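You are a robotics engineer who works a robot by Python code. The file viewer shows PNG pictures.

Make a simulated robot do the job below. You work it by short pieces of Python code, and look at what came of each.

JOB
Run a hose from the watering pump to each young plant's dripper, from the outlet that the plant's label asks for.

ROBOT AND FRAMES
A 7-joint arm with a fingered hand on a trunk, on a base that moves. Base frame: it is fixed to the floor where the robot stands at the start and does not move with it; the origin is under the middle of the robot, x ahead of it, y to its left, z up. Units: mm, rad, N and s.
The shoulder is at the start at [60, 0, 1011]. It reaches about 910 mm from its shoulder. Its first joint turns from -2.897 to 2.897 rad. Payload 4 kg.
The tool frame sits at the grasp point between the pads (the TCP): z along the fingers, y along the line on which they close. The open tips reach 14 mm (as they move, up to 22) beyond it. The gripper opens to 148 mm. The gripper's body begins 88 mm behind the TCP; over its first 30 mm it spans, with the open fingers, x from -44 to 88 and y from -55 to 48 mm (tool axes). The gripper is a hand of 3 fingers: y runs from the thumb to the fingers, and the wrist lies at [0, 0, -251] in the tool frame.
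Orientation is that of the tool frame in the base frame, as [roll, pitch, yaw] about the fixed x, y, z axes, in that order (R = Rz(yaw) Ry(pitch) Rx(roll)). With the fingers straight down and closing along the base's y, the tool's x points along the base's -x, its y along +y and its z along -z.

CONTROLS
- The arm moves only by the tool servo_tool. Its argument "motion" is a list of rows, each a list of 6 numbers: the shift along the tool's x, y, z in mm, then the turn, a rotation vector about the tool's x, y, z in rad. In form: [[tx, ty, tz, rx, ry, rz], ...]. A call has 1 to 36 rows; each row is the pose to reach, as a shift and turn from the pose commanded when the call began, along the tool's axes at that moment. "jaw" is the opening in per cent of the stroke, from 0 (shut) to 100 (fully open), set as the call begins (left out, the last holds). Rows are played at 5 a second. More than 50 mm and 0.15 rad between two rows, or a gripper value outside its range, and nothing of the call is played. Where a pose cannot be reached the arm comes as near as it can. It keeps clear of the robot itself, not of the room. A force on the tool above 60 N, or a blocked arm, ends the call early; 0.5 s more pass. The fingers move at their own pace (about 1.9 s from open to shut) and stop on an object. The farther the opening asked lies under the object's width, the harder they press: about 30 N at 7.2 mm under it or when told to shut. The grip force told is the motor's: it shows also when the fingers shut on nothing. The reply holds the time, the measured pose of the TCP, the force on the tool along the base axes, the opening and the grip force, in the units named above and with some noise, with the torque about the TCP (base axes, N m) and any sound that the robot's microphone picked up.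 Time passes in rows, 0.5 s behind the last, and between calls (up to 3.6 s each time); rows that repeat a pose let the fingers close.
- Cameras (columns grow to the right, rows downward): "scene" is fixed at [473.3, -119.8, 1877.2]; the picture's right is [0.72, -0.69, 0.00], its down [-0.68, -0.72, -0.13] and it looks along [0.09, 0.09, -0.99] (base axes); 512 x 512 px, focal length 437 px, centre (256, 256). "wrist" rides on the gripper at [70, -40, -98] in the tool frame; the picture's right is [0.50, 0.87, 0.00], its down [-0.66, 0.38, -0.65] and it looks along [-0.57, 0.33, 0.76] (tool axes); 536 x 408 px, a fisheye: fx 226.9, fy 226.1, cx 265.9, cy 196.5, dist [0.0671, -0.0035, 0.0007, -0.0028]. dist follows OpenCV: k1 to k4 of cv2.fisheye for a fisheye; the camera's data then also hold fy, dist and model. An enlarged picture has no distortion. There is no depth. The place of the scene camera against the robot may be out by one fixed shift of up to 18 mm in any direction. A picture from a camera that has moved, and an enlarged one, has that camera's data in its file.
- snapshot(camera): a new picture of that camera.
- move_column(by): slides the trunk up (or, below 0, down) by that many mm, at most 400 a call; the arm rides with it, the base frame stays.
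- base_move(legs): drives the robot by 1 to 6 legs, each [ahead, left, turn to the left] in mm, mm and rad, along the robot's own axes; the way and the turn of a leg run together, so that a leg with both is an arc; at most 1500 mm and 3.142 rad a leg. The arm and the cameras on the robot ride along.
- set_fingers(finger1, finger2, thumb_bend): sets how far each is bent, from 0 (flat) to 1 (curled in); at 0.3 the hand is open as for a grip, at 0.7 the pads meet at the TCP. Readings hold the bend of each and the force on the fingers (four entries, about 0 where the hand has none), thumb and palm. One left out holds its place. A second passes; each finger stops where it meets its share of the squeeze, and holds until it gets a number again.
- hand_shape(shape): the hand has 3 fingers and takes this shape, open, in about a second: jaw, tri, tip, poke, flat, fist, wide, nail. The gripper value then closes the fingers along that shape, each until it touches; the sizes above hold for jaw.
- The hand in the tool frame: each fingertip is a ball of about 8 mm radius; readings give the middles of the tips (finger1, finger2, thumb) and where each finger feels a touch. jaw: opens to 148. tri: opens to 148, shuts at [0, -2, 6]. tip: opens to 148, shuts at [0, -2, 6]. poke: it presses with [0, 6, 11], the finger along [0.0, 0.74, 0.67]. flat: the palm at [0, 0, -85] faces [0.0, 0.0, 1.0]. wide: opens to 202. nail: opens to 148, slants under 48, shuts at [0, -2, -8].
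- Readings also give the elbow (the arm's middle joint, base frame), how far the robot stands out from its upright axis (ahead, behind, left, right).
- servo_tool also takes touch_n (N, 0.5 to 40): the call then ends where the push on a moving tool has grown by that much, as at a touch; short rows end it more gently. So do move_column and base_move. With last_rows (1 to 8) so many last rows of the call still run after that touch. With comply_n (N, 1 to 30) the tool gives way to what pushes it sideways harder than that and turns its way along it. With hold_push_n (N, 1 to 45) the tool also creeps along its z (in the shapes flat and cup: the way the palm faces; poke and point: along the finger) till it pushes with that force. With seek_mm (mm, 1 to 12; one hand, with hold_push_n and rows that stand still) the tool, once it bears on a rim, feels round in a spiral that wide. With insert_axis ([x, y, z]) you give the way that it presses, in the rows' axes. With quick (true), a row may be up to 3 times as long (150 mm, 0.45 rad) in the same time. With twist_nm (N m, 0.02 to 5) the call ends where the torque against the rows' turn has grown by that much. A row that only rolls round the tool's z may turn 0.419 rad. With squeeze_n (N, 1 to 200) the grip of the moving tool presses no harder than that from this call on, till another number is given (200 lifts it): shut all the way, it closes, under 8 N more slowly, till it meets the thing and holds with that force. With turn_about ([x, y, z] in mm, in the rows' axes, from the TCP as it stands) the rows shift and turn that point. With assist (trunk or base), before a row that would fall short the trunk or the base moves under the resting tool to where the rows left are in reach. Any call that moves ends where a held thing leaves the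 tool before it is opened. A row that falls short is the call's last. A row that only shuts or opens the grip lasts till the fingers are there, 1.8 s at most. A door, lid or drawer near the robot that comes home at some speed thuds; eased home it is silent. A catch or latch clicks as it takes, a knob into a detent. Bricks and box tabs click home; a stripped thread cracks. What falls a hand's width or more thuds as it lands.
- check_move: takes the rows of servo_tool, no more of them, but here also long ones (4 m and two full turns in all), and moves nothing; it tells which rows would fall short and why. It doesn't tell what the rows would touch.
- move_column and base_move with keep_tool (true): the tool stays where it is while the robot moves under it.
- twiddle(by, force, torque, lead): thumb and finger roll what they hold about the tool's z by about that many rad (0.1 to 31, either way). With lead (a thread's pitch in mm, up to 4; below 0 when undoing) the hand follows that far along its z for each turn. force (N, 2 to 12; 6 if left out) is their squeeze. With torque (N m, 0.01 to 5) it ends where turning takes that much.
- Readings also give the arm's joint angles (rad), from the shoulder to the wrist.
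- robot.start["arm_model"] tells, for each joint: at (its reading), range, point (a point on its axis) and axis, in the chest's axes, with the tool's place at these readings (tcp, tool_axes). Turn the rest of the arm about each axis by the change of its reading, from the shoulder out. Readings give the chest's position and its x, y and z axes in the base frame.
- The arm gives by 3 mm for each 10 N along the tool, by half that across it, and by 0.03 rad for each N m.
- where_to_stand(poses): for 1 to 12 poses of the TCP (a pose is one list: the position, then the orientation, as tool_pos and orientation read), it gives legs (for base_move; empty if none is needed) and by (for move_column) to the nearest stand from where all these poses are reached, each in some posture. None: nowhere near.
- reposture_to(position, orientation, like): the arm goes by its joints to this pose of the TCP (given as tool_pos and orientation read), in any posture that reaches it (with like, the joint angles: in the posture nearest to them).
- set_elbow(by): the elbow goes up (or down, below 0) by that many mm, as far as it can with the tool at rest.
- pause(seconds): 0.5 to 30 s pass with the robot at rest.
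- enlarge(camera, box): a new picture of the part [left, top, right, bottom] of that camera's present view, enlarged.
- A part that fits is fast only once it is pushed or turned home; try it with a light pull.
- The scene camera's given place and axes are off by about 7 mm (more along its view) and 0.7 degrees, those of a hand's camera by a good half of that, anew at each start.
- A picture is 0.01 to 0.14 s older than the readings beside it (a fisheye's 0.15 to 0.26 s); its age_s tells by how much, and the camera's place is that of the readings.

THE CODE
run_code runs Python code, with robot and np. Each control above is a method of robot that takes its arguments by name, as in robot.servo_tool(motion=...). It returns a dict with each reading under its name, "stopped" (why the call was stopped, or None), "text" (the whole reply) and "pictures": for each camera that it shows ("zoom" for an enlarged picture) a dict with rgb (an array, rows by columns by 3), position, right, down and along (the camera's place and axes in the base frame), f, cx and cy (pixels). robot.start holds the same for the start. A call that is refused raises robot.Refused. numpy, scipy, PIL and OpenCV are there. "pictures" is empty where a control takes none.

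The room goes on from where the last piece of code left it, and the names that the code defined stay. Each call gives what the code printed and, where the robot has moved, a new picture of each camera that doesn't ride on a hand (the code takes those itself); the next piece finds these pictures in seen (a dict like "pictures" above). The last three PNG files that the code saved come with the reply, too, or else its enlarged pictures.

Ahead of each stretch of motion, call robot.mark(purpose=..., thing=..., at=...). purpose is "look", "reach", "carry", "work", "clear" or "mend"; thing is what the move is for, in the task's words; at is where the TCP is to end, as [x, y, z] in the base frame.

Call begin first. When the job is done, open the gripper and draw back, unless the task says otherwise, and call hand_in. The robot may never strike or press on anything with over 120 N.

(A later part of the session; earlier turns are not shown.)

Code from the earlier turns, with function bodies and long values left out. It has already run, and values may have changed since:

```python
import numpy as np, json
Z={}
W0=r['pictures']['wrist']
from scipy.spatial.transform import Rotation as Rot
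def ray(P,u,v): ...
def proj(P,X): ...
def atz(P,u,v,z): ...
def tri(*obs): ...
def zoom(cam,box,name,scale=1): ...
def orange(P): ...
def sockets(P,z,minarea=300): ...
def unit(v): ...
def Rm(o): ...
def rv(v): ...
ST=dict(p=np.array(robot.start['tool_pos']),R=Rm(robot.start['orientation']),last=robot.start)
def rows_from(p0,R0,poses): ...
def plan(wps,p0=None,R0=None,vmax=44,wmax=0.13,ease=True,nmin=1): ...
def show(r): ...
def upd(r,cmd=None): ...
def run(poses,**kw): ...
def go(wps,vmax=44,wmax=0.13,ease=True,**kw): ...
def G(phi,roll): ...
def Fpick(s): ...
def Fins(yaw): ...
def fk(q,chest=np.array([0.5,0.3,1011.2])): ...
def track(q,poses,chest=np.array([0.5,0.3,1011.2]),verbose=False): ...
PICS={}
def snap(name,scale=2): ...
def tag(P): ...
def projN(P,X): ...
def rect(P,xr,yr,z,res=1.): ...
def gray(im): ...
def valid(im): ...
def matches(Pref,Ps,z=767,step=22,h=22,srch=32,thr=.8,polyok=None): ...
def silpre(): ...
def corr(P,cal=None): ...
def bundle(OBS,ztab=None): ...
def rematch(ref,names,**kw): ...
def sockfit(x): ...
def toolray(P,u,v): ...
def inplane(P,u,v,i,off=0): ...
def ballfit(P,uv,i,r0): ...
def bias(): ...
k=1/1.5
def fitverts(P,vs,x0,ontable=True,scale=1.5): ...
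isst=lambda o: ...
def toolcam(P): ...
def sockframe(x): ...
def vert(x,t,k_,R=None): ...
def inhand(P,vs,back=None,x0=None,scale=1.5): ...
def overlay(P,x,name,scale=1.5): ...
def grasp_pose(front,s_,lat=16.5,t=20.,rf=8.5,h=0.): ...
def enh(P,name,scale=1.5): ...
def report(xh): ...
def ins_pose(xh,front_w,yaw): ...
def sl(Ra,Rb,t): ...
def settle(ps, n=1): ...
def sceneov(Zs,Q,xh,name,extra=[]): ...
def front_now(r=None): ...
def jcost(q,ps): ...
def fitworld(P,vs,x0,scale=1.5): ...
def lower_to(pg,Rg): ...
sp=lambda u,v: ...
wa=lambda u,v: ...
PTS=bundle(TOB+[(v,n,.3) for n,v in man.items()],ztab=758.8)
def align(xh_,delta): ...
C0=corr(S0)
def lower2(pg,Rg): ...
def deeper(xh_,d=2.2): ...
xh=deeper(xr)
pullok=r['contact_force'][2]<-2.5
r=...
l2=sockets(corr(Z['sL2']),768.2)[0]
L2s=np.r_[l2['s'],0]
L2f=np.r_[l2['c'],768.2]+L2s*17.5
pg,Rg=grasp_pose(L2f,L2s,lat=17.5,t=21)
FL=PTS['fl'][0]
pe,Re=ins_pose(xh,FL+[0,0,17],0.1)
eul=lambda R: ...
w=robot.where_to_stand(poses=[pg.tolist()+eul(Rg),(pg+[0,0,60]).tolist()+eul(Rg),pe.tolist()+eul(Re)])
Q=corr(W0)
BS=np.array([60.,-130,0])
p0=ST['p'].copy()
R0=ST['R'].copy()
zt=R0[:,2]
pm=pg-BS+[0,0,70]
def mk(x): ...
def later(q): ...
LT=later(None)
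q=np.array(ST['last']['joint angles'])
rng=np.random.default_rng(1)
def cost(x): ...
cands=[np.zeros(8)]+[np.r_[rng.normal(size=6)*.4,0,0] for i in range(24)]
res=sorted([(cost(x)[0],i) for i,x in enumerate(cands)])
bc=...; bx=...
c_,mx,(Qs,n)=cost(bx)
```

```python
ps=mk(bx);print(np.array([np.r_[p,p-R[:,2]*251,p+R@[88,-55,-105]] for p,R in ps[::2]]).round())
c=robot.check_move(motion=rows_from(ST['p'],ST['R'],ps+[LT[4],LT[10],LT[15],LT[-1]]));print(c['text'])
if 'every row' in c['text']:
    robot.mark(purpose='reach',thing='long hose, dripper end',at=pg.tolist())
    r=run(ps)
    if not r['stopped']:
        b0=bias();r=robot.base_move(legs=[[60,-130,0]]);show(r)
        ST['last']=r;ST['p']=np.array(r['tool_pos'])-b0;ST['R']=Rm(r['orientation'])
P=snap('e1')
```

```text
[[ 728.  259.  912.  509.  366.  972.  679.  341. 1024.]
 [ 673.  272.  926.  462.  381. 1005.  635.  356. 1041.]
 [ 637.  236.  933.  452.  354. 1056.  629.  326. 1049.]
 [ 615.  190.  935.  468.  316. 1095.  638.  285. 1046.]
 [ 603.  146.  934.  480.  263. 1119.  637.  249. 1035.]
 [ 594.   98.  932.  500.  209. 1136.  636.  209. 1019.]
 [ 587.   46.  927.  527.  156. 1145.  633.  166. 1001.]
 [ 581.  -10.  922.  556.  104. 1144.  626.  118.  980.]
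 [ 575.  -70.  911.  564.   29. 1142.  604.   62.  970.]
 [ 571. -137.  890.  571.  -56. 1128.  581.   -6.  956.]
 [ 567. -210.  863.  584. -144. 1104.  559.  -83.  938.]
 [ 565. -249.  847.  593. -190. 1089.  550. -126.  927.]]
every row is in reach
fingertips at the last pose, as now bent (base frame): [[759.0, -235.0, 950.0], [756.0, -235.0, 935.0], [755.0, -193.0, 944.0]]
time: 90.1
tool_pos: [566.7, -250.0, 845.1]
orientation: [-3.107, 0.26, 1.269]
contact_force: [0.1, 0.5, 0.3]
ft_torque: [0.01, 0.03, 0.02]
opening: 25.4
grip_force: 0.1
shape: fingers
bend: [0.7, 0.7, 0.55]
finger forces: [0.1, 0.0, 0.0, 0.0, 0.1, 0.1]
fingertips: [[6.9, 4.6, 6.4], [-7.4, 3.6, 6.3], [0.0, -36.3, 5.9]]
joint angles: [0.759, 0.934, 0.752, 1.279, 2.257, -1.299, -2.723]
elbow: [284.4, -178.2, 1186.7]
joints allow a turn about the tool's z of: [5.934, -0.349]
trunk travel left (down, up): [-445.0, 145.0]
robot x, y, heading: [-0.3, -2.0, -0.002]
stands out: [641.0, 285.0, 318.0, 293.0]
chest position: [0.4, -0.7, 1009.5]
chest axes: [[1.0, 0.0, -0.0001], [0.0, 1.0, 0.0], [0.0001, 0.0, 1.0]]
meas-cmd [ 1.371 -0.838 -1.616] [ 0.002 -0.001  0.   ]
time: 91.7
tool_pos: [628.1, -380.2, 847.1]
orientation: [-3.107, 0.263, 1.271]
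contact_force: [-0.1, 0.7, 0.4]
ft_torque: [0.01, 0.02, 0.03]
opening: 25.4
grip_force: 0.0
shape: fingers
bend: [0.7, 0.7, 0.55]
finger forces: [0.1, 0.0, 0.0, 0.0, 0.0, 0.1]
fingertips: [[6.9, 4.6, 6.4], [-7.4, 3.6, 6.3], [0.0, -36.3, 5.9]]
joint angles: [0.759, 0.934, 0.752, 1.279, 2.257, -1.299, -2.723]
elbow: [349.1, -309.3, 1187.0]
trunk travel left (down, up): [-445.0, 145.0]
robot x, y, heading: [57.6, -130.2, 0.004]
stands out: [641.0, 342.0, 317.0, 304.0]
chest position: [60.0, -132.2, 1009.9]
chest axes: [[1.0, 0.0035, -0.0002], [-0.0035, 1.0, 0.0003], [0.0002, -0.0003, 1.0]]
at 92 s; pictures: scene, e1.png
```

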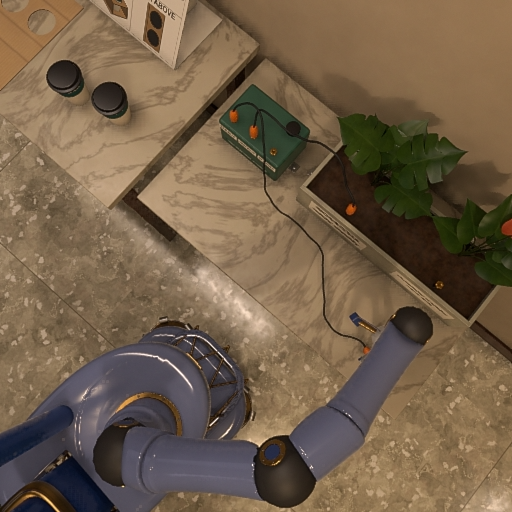

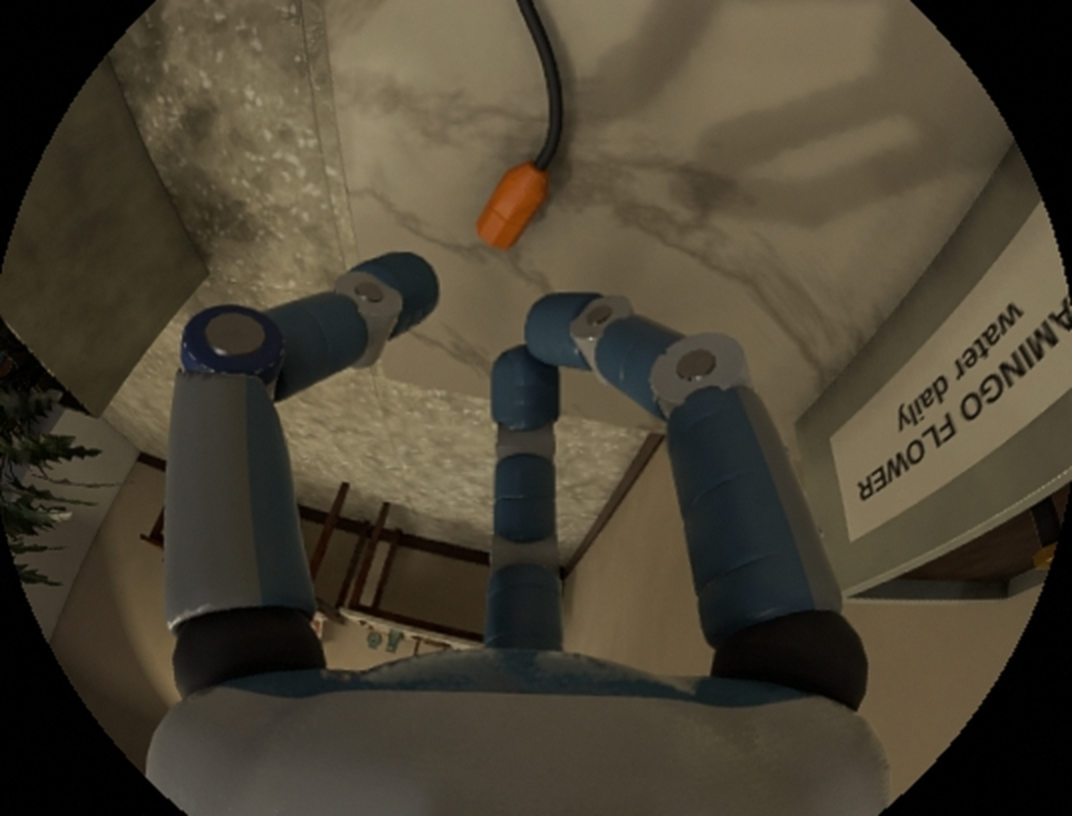

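```python
ps=plan([(pg-bias()+[0,0,17],Rg)],vmax=24)
r=run(ps)
r=robot.set_fingers(finger1=.70,finger2=.70,thumb_bend=.55);upd(r);print(r['fingertips'],r['tool_pos'])
P=snap('e2')
tag(zoom('wrist',[180,80,320,220],'e2z',1.5))
```

```text
time: 93.7
tool_pos: [624.9, -381.4, 792.5]
orientation: [-3.107, 0.263, 1.271]
contact_force: [0.5, -0.7, -0.4]
ft_torque: [0.02, 0.0, 0.03]
opening: 25.4
grip_force: 0.1
shape: fingers
bend: [0.7, 0.7, 0.55]
finger forces: [0.1, 0.0, 0.0, 0.0, 0.0, 0.0]
fingertips: [[6.9, 4.6, 6.4], [-7.4, 3.6, 6.3], [0.0, -36.3, 5.9]]
joint angles: [0.757, 1.002, 0.719, 1.332, 2.204, -1.201, -2.663]
elbow: [354.1, -316.8, 1167.2]
joints allow a turn about the tool's z of: [5.934, -0.349]
trunk travel left (down, up): [-445.0, 145.0]
robot x, y, heading: [57.4, -129.7, 0.004]
stands out: [638.0, 342.0, 318.0, 305.0]
chest position: [59.6, -131.5, 1010.1]
chest axes: [[1.0, 0.0036, -0.0001], [-0.0036, 1.0, 0.0001], [0.0001, -0.0001, 1.0]]
meas-cmd [ 0.941 -3.077 -2.831] [-0.001  0.     0.002]
meas-cmd [ 0.941 -2.977 -2.831] [-0.001  0.     0.002]
[[6.9, 4.6, 6.4], [-7.4, 3.6, 6.3], [0.0, -36.3, 5.9]] [624.9, -381.3, 792.5]
at 95 s; pictures: scene, e2.png, e2z.png
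```

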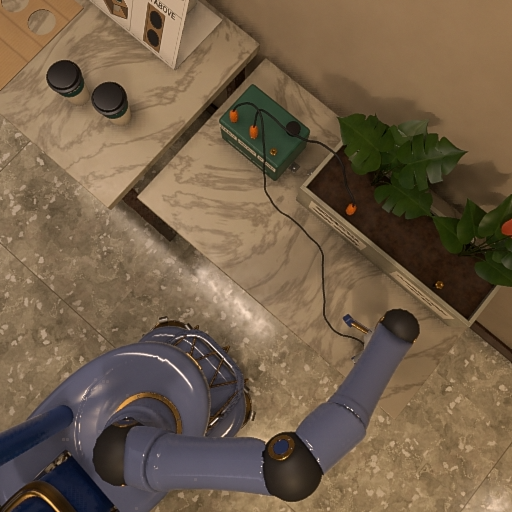

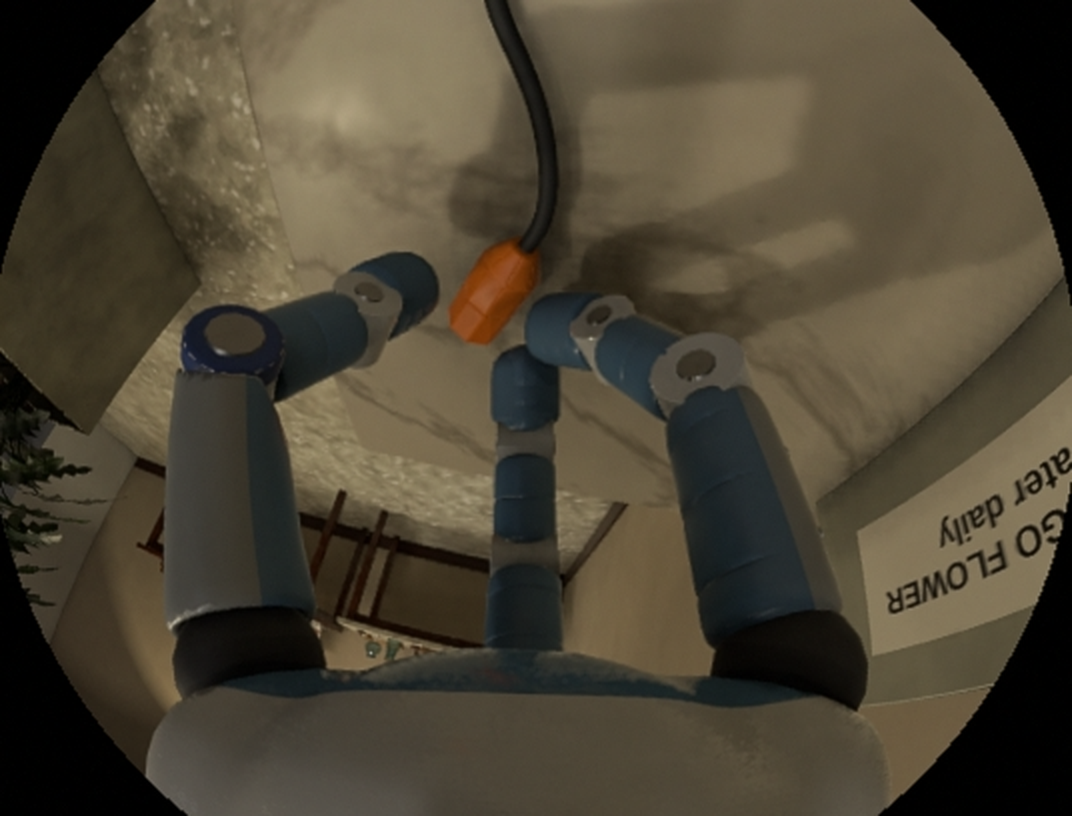

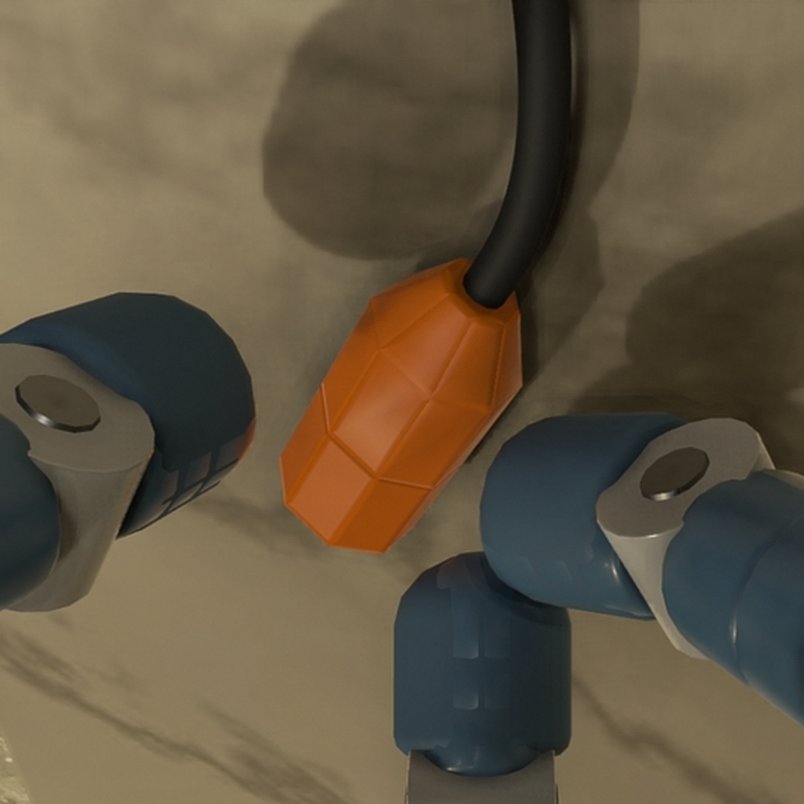

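```python
x=fitworld(Z['e2z'],[{2:(280,457),1:(286,503),0:(329,545),-1:(386,552)},{2:(322,386),1:(330,434),0:(375,477),-1:(434,488)},{2:(370,301),1:(379,350),0:(430,398),-1:(490,410),-2:(523,384)}],[*L2f,np.arctan2(L2s[1],L2s[0]),0,0])
print(L2f,np.arctan2(L2s[1],L2s[0]))
pg,Rg=grasp_pose(x[:3],[np.cos(x[3]),np.sin(x[3]),0],t=21,lat=16);pg[2]=776.6;print(pg,ST['last']['tool_pos'])
pc=pg-bias();h=ST['p'][2]-pc[2]
r=run([(np.r_[pc[:2],pc[2]+d],Rg) for d in(h-4,h-9,4.5,2.5,1.2,.4,0)],touch_n=1.8)
if r['stopped']: ST['p']=np.r_[pc[:2],r['tool_pos'][2]];ST['R']=Rg.copy()
print('off',np.array(r['tool_pos'])-pg)
P=snap('e3')
tag(zoom('wrist',[180,90,320,230],'e3z',1.5))
```

```text
[ 605.617 -395.306  768.565   -1.876   -0.01    -0.006] 0.6605523247084627 0.11007190087400431
[ 605.757 -396.725  768.2  ] -1.8728401835503552
[ 623.816 -377.355  776.6  ] [624.9, -381.3, 792.5]
time: 96.5
tool_pos: [625.1, -374.6, 776.9]
orientation: [-3.107, 0.262, 1.265]
contact_force: [0.2, -0.2, 0.4]
ft_torque: [0.01, 0.0, -0.01]
opening: 25.4
grip_force: 0.1
shape: fingers
bend: [0.7, 0.7, 0.55]
finger forces: [0.0, 0.0, 0.0, 0.0, 0.0, 0.0]
fingertips: [[6.9, 4.6, 6.4], [-7.4, 3.6, 6.3], [0.0, -36.3, 5.9]]
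joint angles: [0.745, 1.025, 0.709, 1.339, 2.192, -1.18, -2.634]
elbow: [359.3, -316.0, 1162.0]
joints allow a turn about the tool's z of: [5.934, -0.349]
trunk travel left (down, up): [-445.0, 145.0]
robot x, y, heading: [60.9, -131.5, 0.004]
stands out: [639.0, 342.0, 318.0, 305.0]
chest position: [59.7, -131.5, 1010.1]
chest axes: [[1.0, 0.0036, -0.0001], [-0.0036, 1.0, 0.0], [0.0001, 0.0, 1.0]]
meas-cmd [ 2.225 -0.222 -2.531] [-0. -0. -0.]
off [1.284 2.755 0.3  ]
at 96 s; pictures: scene, e3.png, e3z.png
```

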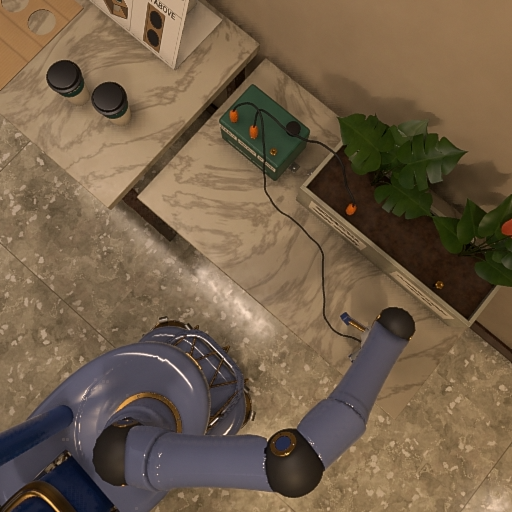

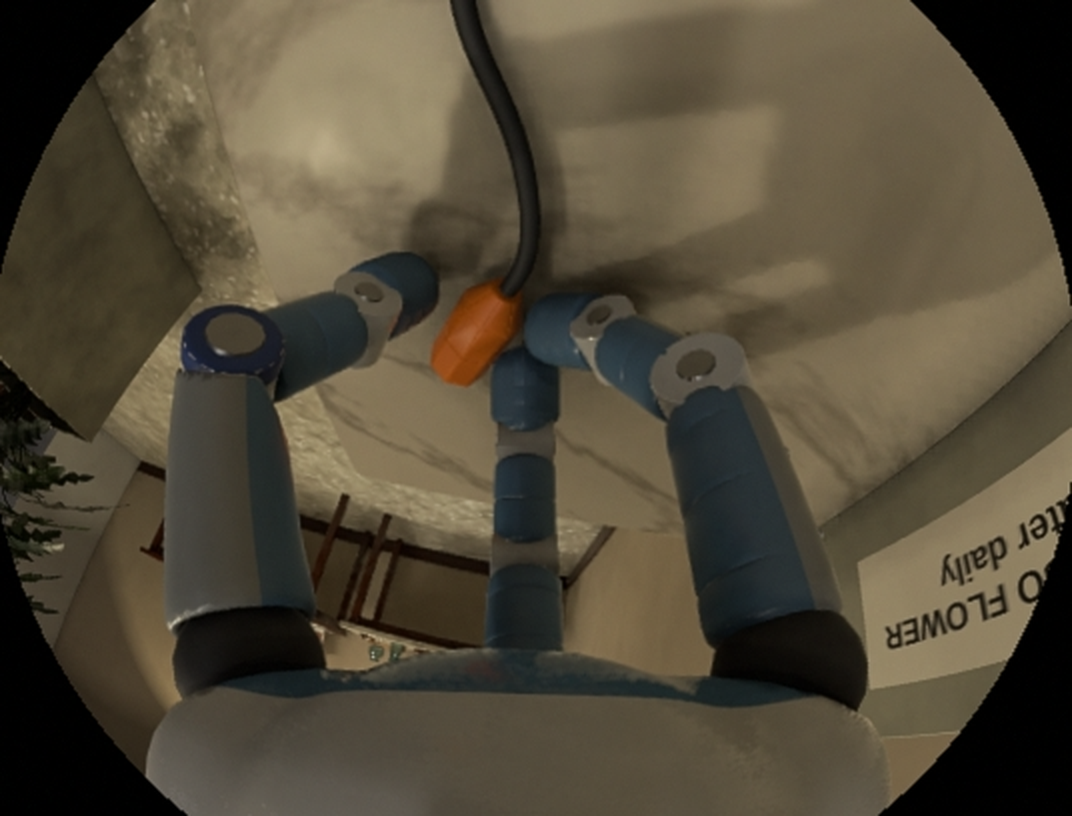

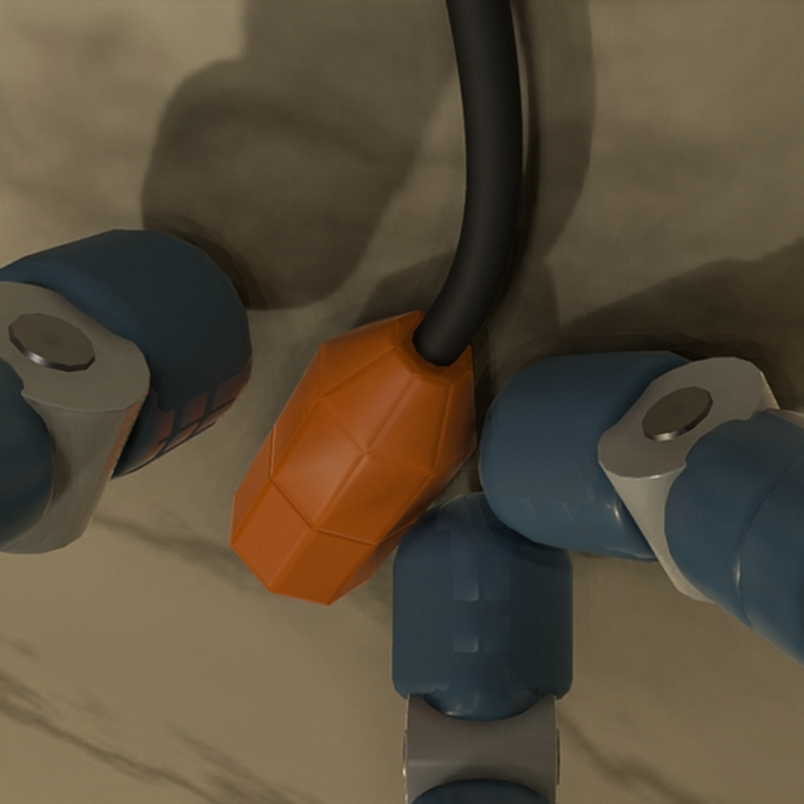

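```python
xa=inhand(Z['e3z'],[{2:(233,497),1:(232,544),0:(270,592),-1:(328,604)},{2:(272,426),1:(271,479),0:(315,529),-1:(378,543)},{2:(322,344),1:(320,398),0:(365,452),-1:(433,472)}],x0=[-20,-12,14,0,-.26,0]);report(xa)
xb=inhand(Z['l2z'],[{2:(245,512),1:(248,560),0:(292,603),-1:(355,609)},{2:(282,438),1:(288,490),0:(336,537),-1:(398,546)},{2:(328,356),1:(335,411),0:(389,460)}],x0=[-20,-12,14,0,-.26,0]);report(xb)
```

```text
front [-21.416 -13.378  16.051] back dir [ 0.967  0.    -0.255] angles deg [  0.029 -14.793   9.78 ] rms 0.6609438841338776 sd [0.543 0.154 0.663 0.005 0.008 0.011]
tip in socket frame [29.851 17.964 -2.099] 18.08598492322542
tip in socket frame [16.05  16.971 -5.847] 17.95001923793401
tip in socket frame [ 23.287 -22.933  -4.349] 23.341509698600596
front [-21.354 -11.48   15.829] back dir [ 0.97  -0.026 -0.241] angles deg [ -1.52  -13.944   3.955] rms 0.7944829780528144 sd [0.694 0.183 0.806 0.005 0.01  0.011]
tip in socket frame [29.27  16.824 -2.448] 17.00120366179704
tip in socket frame [15.446 15.445 -5.983] 16.5634144210376
tip in socket frame [ 23.749 -24.245  -4.334] 24.628880138360856
at 96 s; pictures: none, as the robot has not moved
```

```python
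r=robot.set_fingers(thumb_bend=.72);show(r);upd(r)
_track=track
CH=np.array(r['chest position'])
def track(q,poses,chest=None,verbose=False): return _track(q,poses,CH)
R0=ST['R'].copy();p0=ST['p'].copy()
for YAW in(-.35,.1,.45,.6):
    pe,Re=ins_pose(xh,FL+[0,0,19],YAW)
    ps=settle(plan([(p0+[0,0,14],R0),(p0+[4,2,58],sl(R0,Re,.12)),(np.array([690,-372,902.]),sl(R0,Re,.55)),(pe+[-42,-8,6],sl(R0,Re,.92)),(pe,Re)],vmax=38))
    c_,mx,Qs=jcost(r['joint angles'],ps);print(YAW,len(ps),round(c_,2),round(mx,2),Qs[-1],Qs[:,6].min())
```

```text
time: 97.7
tool_pos: [624.4, -375.4, 779.0]
orientation: [-3.107, 0.262, 1.265]
contact_force: [1.9, -0.1, 4.0]
mean force: [-0.92, 0.27, 2.1]
ft_torque: [0.02, 0.08, -0.02]
opening: 14.1
grip_force: 23.4
shape: fingers
bend: [0.68, 0.68, 0.68]
finger forces: [10.2, 10.6, 0.1, 0.0, 25.9, 0.0]
fingertips: [[7.9, 7.9, 5.7], [-7.6, 7.4, 6.0], [0.0, -20.2, 10.6]]
touch: [[4.9, 4.2, 6.5], [-7.1, 3.2, 9.9], [0.8, -16.2, 11.7]]
joint angles: [0.745, 1.023, 0.709, 1.335, 2.194, -1.183, -2.635]
elbow: [360.3, -317.0, 1160.6]
trunk travel left (down, up): [-445.0, 145.0]
robot x, y, heading: [60.9, -131.5, 0.004]
stands out: [640.0, 342.0, 318.0, 305.0]
chest position: [59.6, -131.4, 1010.2]
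chest axes: [[1.0, 0.0037, 0.0], [-0.0037, 1.0, -0.0001], [0.0, 0.0001, 1.0]]
meas-cmd [ 1.525 -1.022 -0.431] [-0. -0. -0.]
-0.35 22 23.1 0.46 [-0.483  1.196 -1.208  1.748  2.862  0.751 -0.292] -2.6410192955548255
0.1 20 0.77 0.12 [ 1.228  1.239  1.2    1.587  2.787  0.17  -2.363] -2.6410442987860394
0.45 19 1.88 0.09 [ 1.213  1.504  1.461  1.216  2.862 -0.476 -2.799] -2.799361727118128
0.6 18 2.15 0.1 [ 1.116  1.554  1.524  0.962  2.862 -0.776 -2.893] -2.8931480505378837
at 98 s; pictures: scene
```

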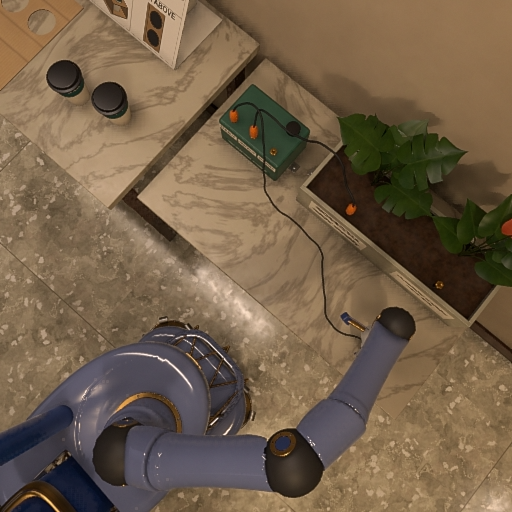

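```python
q=np.array(r['joint angles'])
def mk(x):
    pe,Re=ins_pose(xh,FL+[0,0,19],float(np.clip(x[6],-.35,.6)))
    return settle(plan([(p0+[0,0,14],R0),(p0+[4,2,58],sl(R0,Re,.1)),(np.array([680,-372,902.]),rv(x[:3])@sl(R0,Re,.5)),(pe+[-48,-6,10],rv(x[3:6])@sl(R0,Re,.88)),(pe,Re)],vmax=38))
def cost(x):
    ps=mk(x)
    if len(ps)>30:return 1e3,0,None
    c_,mx,Qs=jcost(q,ps+[(ps[-1][0]-[0,0,35],ps[-1][1])]);return c_+.05*len(ps)+8*max(0,.5-abs(Qs[-1][5]))**2+.5*np.sum(x[3:6]**2),mx,Qs
rng=np.random.default_rng(2)
cands=[np.r_[rng.normal(size=3)*.25,rng.normal(size=3)*.12,rng.uniform(-.3,.5)] for i in range(40)]
res=sorted([(cost(x)[0],i) for i,x in enumerate(cands)])
for c_,i in res[:5]:print(round(c_,2),cands[i],cost(cands[i])[2][-1])
bx=cands[res[0][1]];bc=res[0][0]
for it in range(80):
    x=bx+rng.normal(size=7)*.06;c_=cost(x)[0]
    if c_<bc:bc,bx=c_,x
c_,mx,Qs=cost(bx);print(bx,c_,mx);print(Qs.round(2))
```

```text
1.75 [-0.122  0.006 -0.079  0.032  0.09   0.078  0.012] [ 1.138  1.171  1.016  1.638  2.725  0.375 -2.164]
1.76 [-0.256 -0.12  -0.333 -0.189 -0.116 -0.082  0.118] [ 1.02   1.045  0.754  1.567  2.137  0.44  -1.422]
2.07 [-0.176 -0.169 -0.205 -0.188 -0.032  0.048  0.469] [ 1.202  1.596  1.488  1.18   2.801 -0.508 -2.839]
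2.1 [-0.276 -0.221  0.025 -0.029  0.183  0.089 -0.084] [ 0.861  0.928  0.595  1.687  2.729  0.59  -1.745]
2.11 [-0.026 -0.19  -0.034 -0.109  0.023  0.136  0.057] [ 1.194  1.26   1.123  1.611  2.741  0.282 -2.307]
[-0.082 -0.029 -0.152 -0.109 -0.017 -0.037  0.005] 1.3792563355560978 0.13765316759591953
[[ 0.74  1.02  0.71  1.34  2.19 -1.18 -2.64]
 [ 0.75  1.    0.72  1.34  2.2  -1.2  -2.64]
 [ 0.8   0.95  0.76  1.37  2.26 -1.18 -2.63]
 [ 0.88  0.9   0.81  1.4   2.32 -1.12 -2.61]
 [ 0.94  0.86  0.84  1.45  2.36 -1.04 -2.55]
 [ 0.99  0.83  0.87  1.5   2.4  -0.95 -2.49]
 [ 1.04  0.8   0.89  1.54  2.43 -0.85 -2.43]
 [ 1.08  0.78  0.91  1.59  2.45 -0.74 -2.36]
 [ 1.12  0.76  0.91  1.63  2.47 -0.63 -2.28]
 [ 1.14  0.74  0.91  1.68  2.48 -0.51 -2.2 ]
 [ 1.16  0.73  0.91  1.71  2.5  -0.39 -2.14]
 [ 1.2   0.74  0.94  1.74  2.52 -0.28 -2.11]
 [ 1.22  0.75  0.95  1.75  2.54 -0.16 -2.08]
 [ 1.22  0.77  0.95  1.76  2.56 -0.04 -2.05]
 [ 1.2   0.8   0.93  1.77  2.59  0.1  -2.02]
 [ 1.16  0.84  0.9   1.76  2.63  0.24 -2.  ]
 [ 1.13  0.92  0.92  1.71  2.65  0.3  -1.98]
 [ 1.11  0.99  0.93  1.67  2.66  0.35 -1.96]
 [ 1.1   1.02  0.93  1.65  2.67  0.37 -1.95]
 [ 1.09  1.02  0.93  1.65  2.67  0.37 -1.95]
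 [ 1.09  1.02  0.93  1.65  2.67  0.38 -1.95]
 [ 1.08  1.1   0.91  1.64  2.64  0.42 -1.97]]
at 98 s; pictures: none, as the robot has not moved
```

```python
ps=mk(bx);pe,Re=ps[-1]
c=robot.check_move(motion=rows_from(ST['p'],ST['R'],ps+[(pe-[0,0,42],Re)]));print(c['text'])
if 'every row' in c['text']:
    robot.mark(purpose='carry',thing='long hose, dripper end, to the flamingo flower dripper',at=pe.tolist())
    r=run(ps)
P=snap('f1')
tag(zoom('wrist',[190,110,330,250],'f1z',1.5))
tag(zoom('wrist',[200,170,260,230],'f1a',1.5))
```

```text
every row is in reach
fingertips at the last pose, as now bent (base frame): [[817.0, -370.0, 908.0], [814.0, -369.0, 893.0], [820.0, -341.0, 900.0]]
time: 102.1
tool_pos: [809.3, -363.4, 945.4]
orientation: [-2.992, -1.327, -0.145]
contact_force: [0.1, -0.8, 0.1]
ft_torque: [-0.04, 0.02, 0.04]
opening: 13.7
grip_force: 20.5
shape: fingers
bend: [0.69, 0.68, 0.68]
finger forces: [12.1, 7.8, 0.1, 0.1, 20.6, 0.0]
fingertips: [[6.9, 6.5, 7.1], [-11.0, 5.2, 5.8], [-0.6, -21.6, 11.2]]
touch: [[4.8, 1.1, 8.2], [-10.4, 0.3, 11.6], [0.2, -16.3, 11.3]]
joint angles: [1.045, 0.979, 0.834, 1.641, 2.557, 0.41, -1.768]
elbow: [291.2, -370.1, 1178.7]
joints allow a turn about the tool's z of: [5.236, -2.967]
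trunk travel left (down, up): [-445.0, 145.0]
robot x, y, heading: [60.9, -131.5, 0.004]
stands out: [772.0, 342.0, 318.0, 319.0]
chest position: [61.1, -131.6, 1010.1]
chest axes: [[1.0, 0.0036, -0.0001], [-0.0036, 1.0, 0.0001], [0.0001, -0.0001, 1.0]]
meas-cmd [ 0.681 -2.916 -0.907] [ 0.    -0.002  0.004]
at 102 s; pictures: scene, f1.png, f1z.png, f1a.png
```

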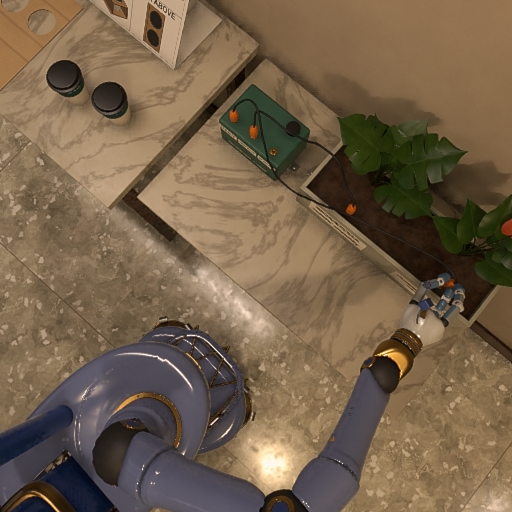

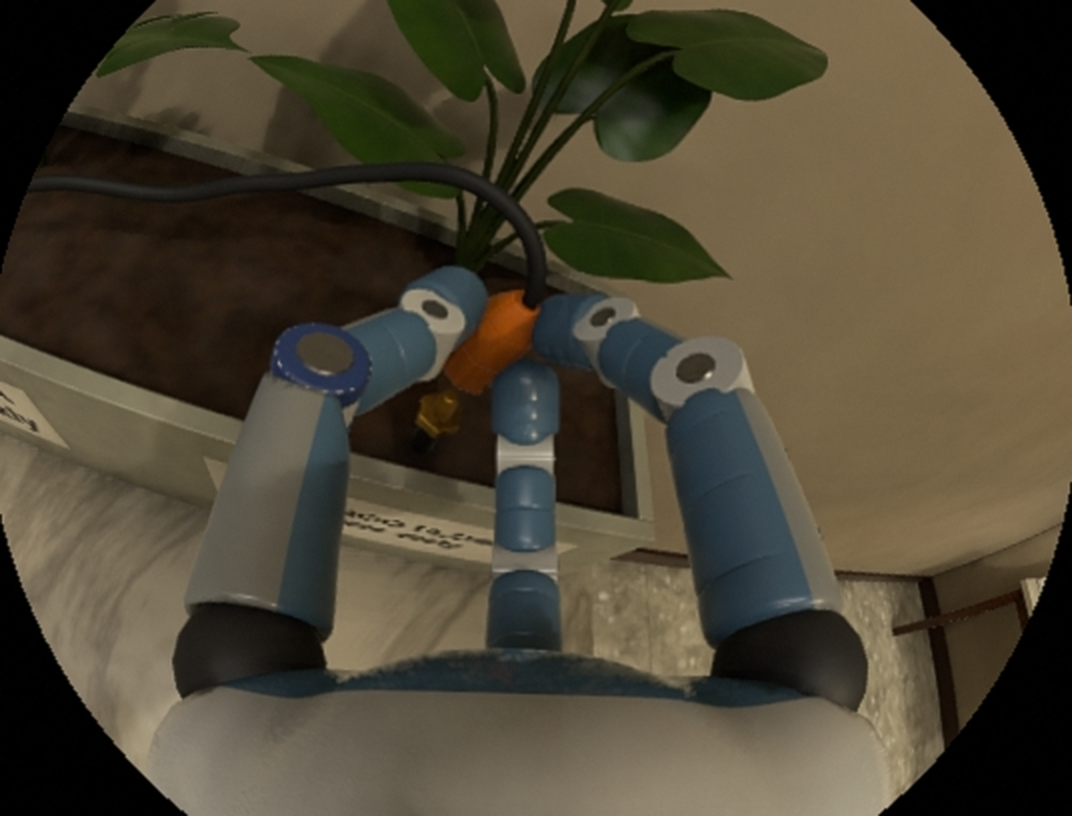

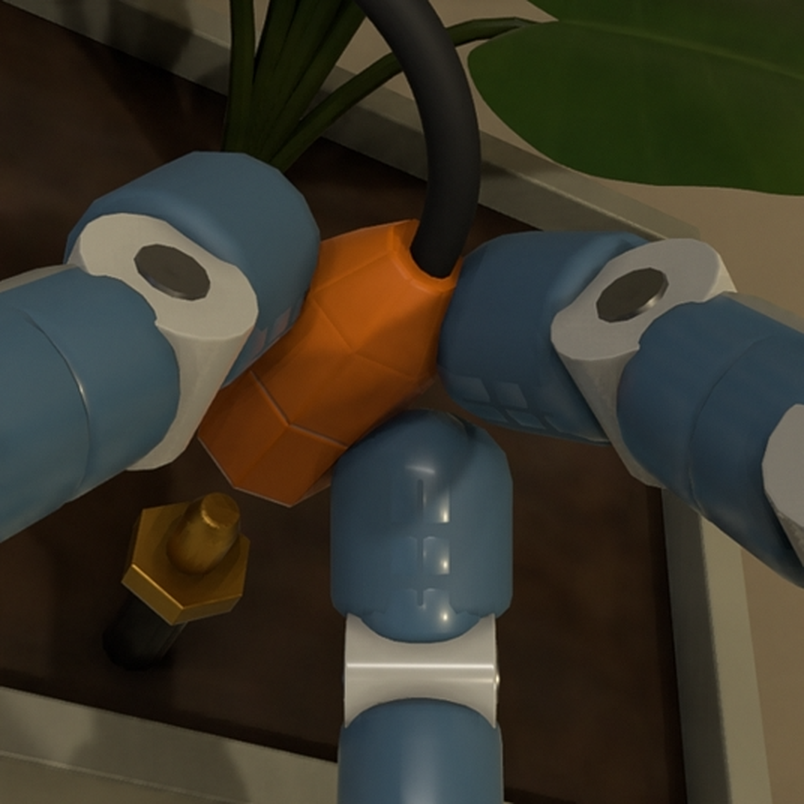

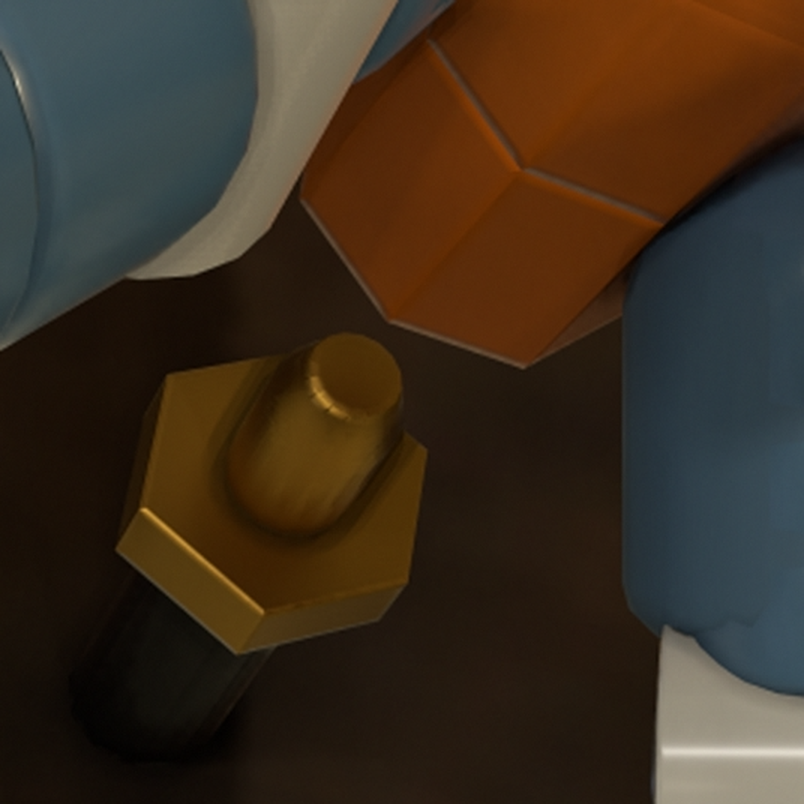

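```python
xr=inhand(Z['f1z'],[{1:(197,436),0:(233,488),-1:(290,507)},{1:(252,372),0:(289,424),-1:(349,446)},{1:(310,297),0:(353,351),-1:(420,375)}],back=(433,260))
xh=deeper(xr);report(xh)
Q=corr(Z['f1z']);fw=Q['pt']+Q['Rt']@xh[:3];print('front raw',Q['pt']+Q['Rt']@xr[:3],'corr',fw,Q['Rt']@sockframe(xh)[0])
Qa=corr(Z['f1a']);hz=888.9
tipw=atz(Qa,356*k,375*k,hz+12.2);hexw=atz(Qa,287.2*k,479.2*k,hz);print('tip',tipw,'hex',hexw,PTS['flhex'][0],PTS['fl'][0])
offs=[atz(Qa,u*k,v*k,hz)-hexw for u,v in[(167,375),(144,509),(262,614),(407,583),(427,450)]];print(np.linalg.norm(offs,axis=1))
zoom('scene',[410,250,480,320],'sf1',1.5)
print(sceneov(Z['sf1'],Q,xh,'ov',[np.r_[hexw[:2],hz]+o for o in offs]))
_=enh(Z['f1z'],'en')
```

```text
front [-23.025  -8.684  17.013] back dir [ 0.973  0.065 -0.222] angles deg [  3.806 -12.816  13.155] rms 1.3776925956019372 sd [1.106 0.353 1.264 0.007 0.014 0.019]
tip in socket frame [33.922 12.693 -4.226] 13.377752052121572
tip in socket frame [16.711 12.584 -9.474] 15.75168517307663
tip in socket frame [ 23.897 -14.847  -2.302] 15.024789701221126
front raw [ 820.502 -353.314  918.597] corr [ 821.87  -353.64   916.905] [ 0.018 -0.1    0.995]
tip [ 820.324 -353.327  901.1  ] hex [ 820.38  -353.295  888.9  ] [ 821.149 -352.55   889.58 ] [ 821.167 -353.057  901.102]
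[9.05  8.722 8.863 9.037 9.068]
(203, 166)
at 102 s; pictures: sf1.png, ov.png, en.png
```

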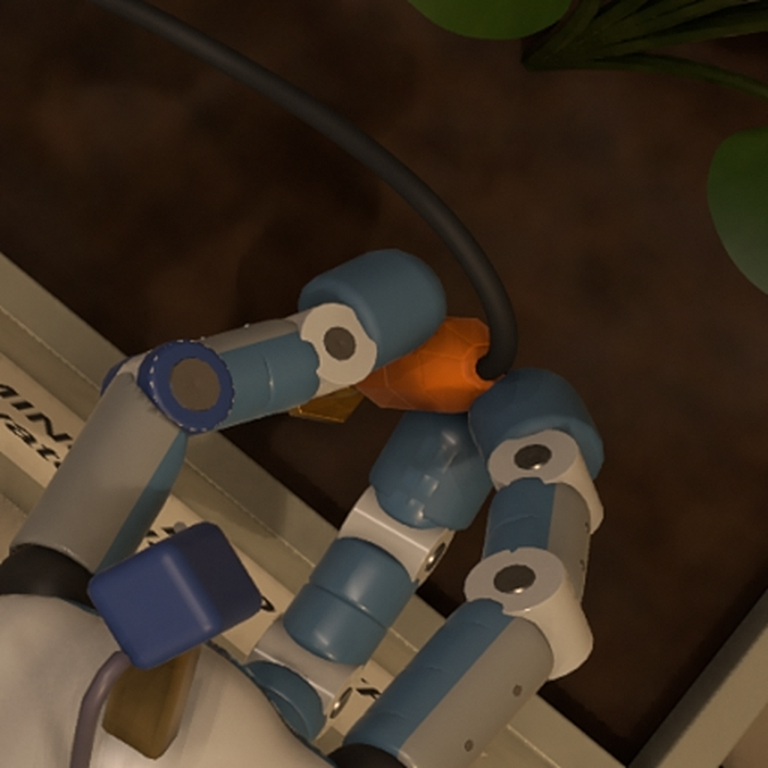

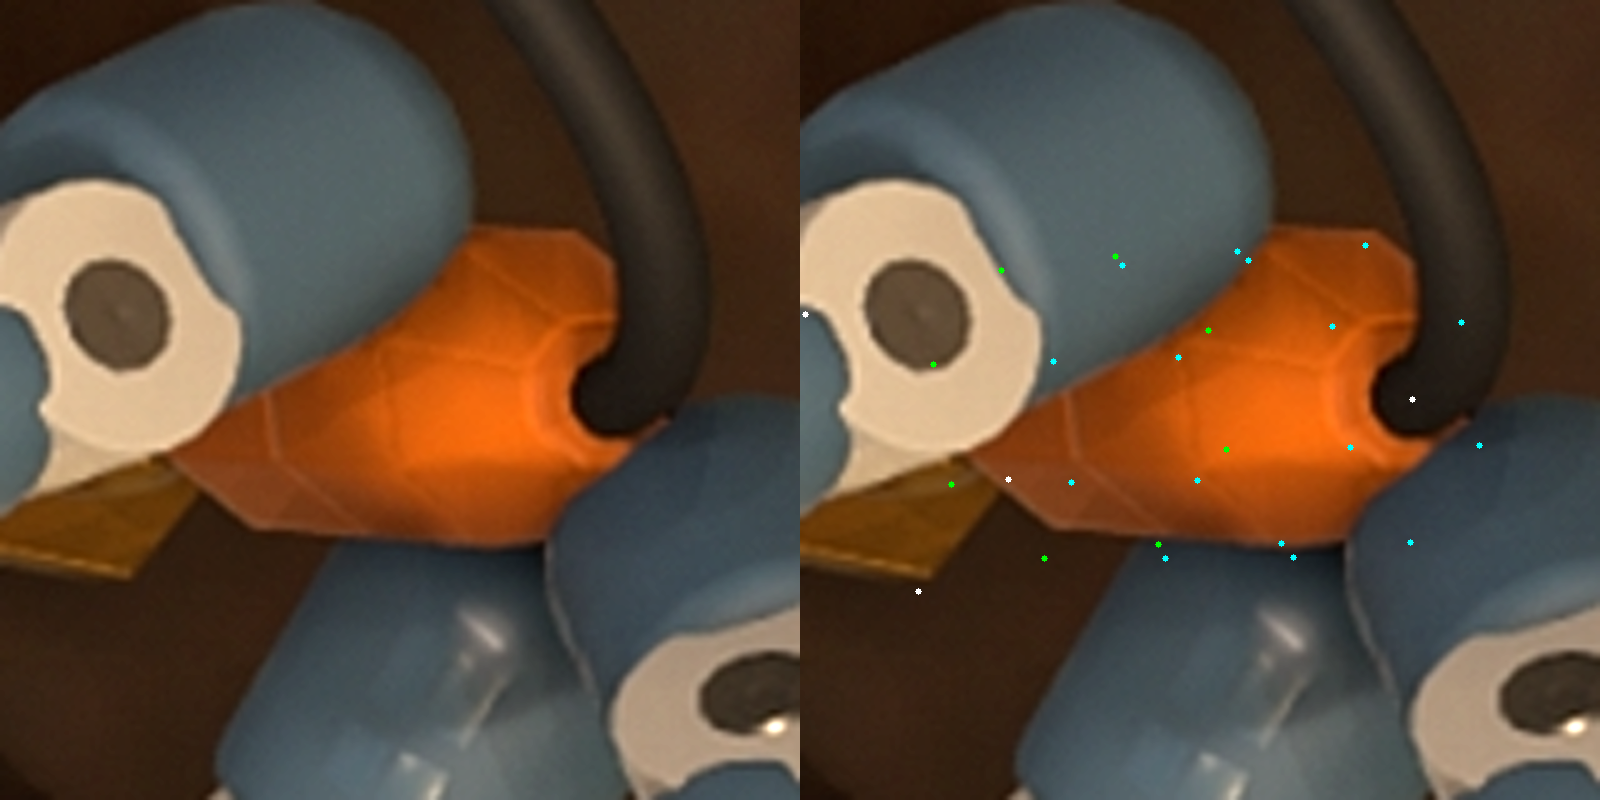

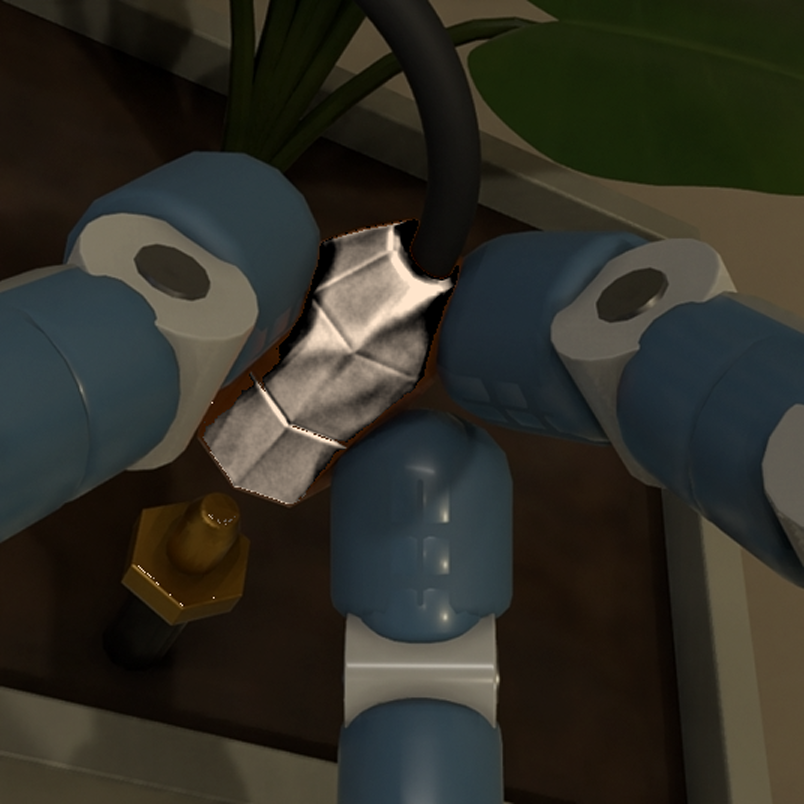

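```python
pa,Ra=align(xh,[-1.7,0.1,-12.3])
r=run(settle(plan([(pa,Ra)],vmax=8,wmax=.05)));print(front_now())
P=snap('f2')
tag(zoom('wrist',[195,165,255,225],'f2a',1.5))
zoom('scene',[410,250,480,320],'sf2',1.5)
Q=corr(Z['f2a']);xc=xh.copy();fz=(Q['pt']+Q['Rt']@xh[:3])[2]
Cs=corr(Z['lab2']);hs=atz(Cs,358.5,178.5,hz);print(hs)
xc[:3]=Q['Rt'].T@(np.r_[hs[:2],fz]-Q['pt'])
print(sceneov(Z['sf2'],Q,xc,'ov',[hs+o for o in offs]))
```

```text
time: 103.7
tool_pos: [808.2, -360.0, 932.9]
orientation: [2.867, -1.337, 0.261]
contact_force: [0.5, -0.4, -0.5]
ft_torque: [-0.05, -0.01, 0.03]
opening: 13.6
grip_force: 20.5
shape: fingers
bend: [0.7, 0.67, 0.68]
finger forces: [10.9, 8.9, 0.1, 0.1, 20.7, 0.0]
fingertips: [[5.3, 4.9, 6.2], [-12.4, 3.0, 6.9], [0.3, -22.9, 12.4]]
touch: [[4.0, -0.3, 7.1], [-10.2, -2.3, 11.6], [-1.2, -18.0, 10.5]]
joint angles: [0.984, 0.953, 0.74, 1.676, 2.608, 0.508, -1.855]
elbow: [301.6, -358.5, 1181.1]
joints allow a turn about the tool's z of: [5.411, -2.793]
trunk travel left (down, up): [-445.0, 145.0]
robot x, y, heading: [60.9, -131.6, 0.004]
stands out: [770.0, 342.0, 318.0, 306.0]
chest position: [61.1, -131.7, 1010.1]
chest axes: [[1.0, 0.0036, -0.0001], [-0.0036, 1.0, 0.0001], [0.0001, -0.0001, 1.0]]
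meas-cmd [ 1.761 -2.449 -1.682] [ 0.002  0.    -0.003]
[ 821.078 -353.554  904.534]
[ 821.225 -352.693  888.9  ]
(176, 166)
at 104 s; pictures: scene, f2a.png, sf2.png, ov.png
```

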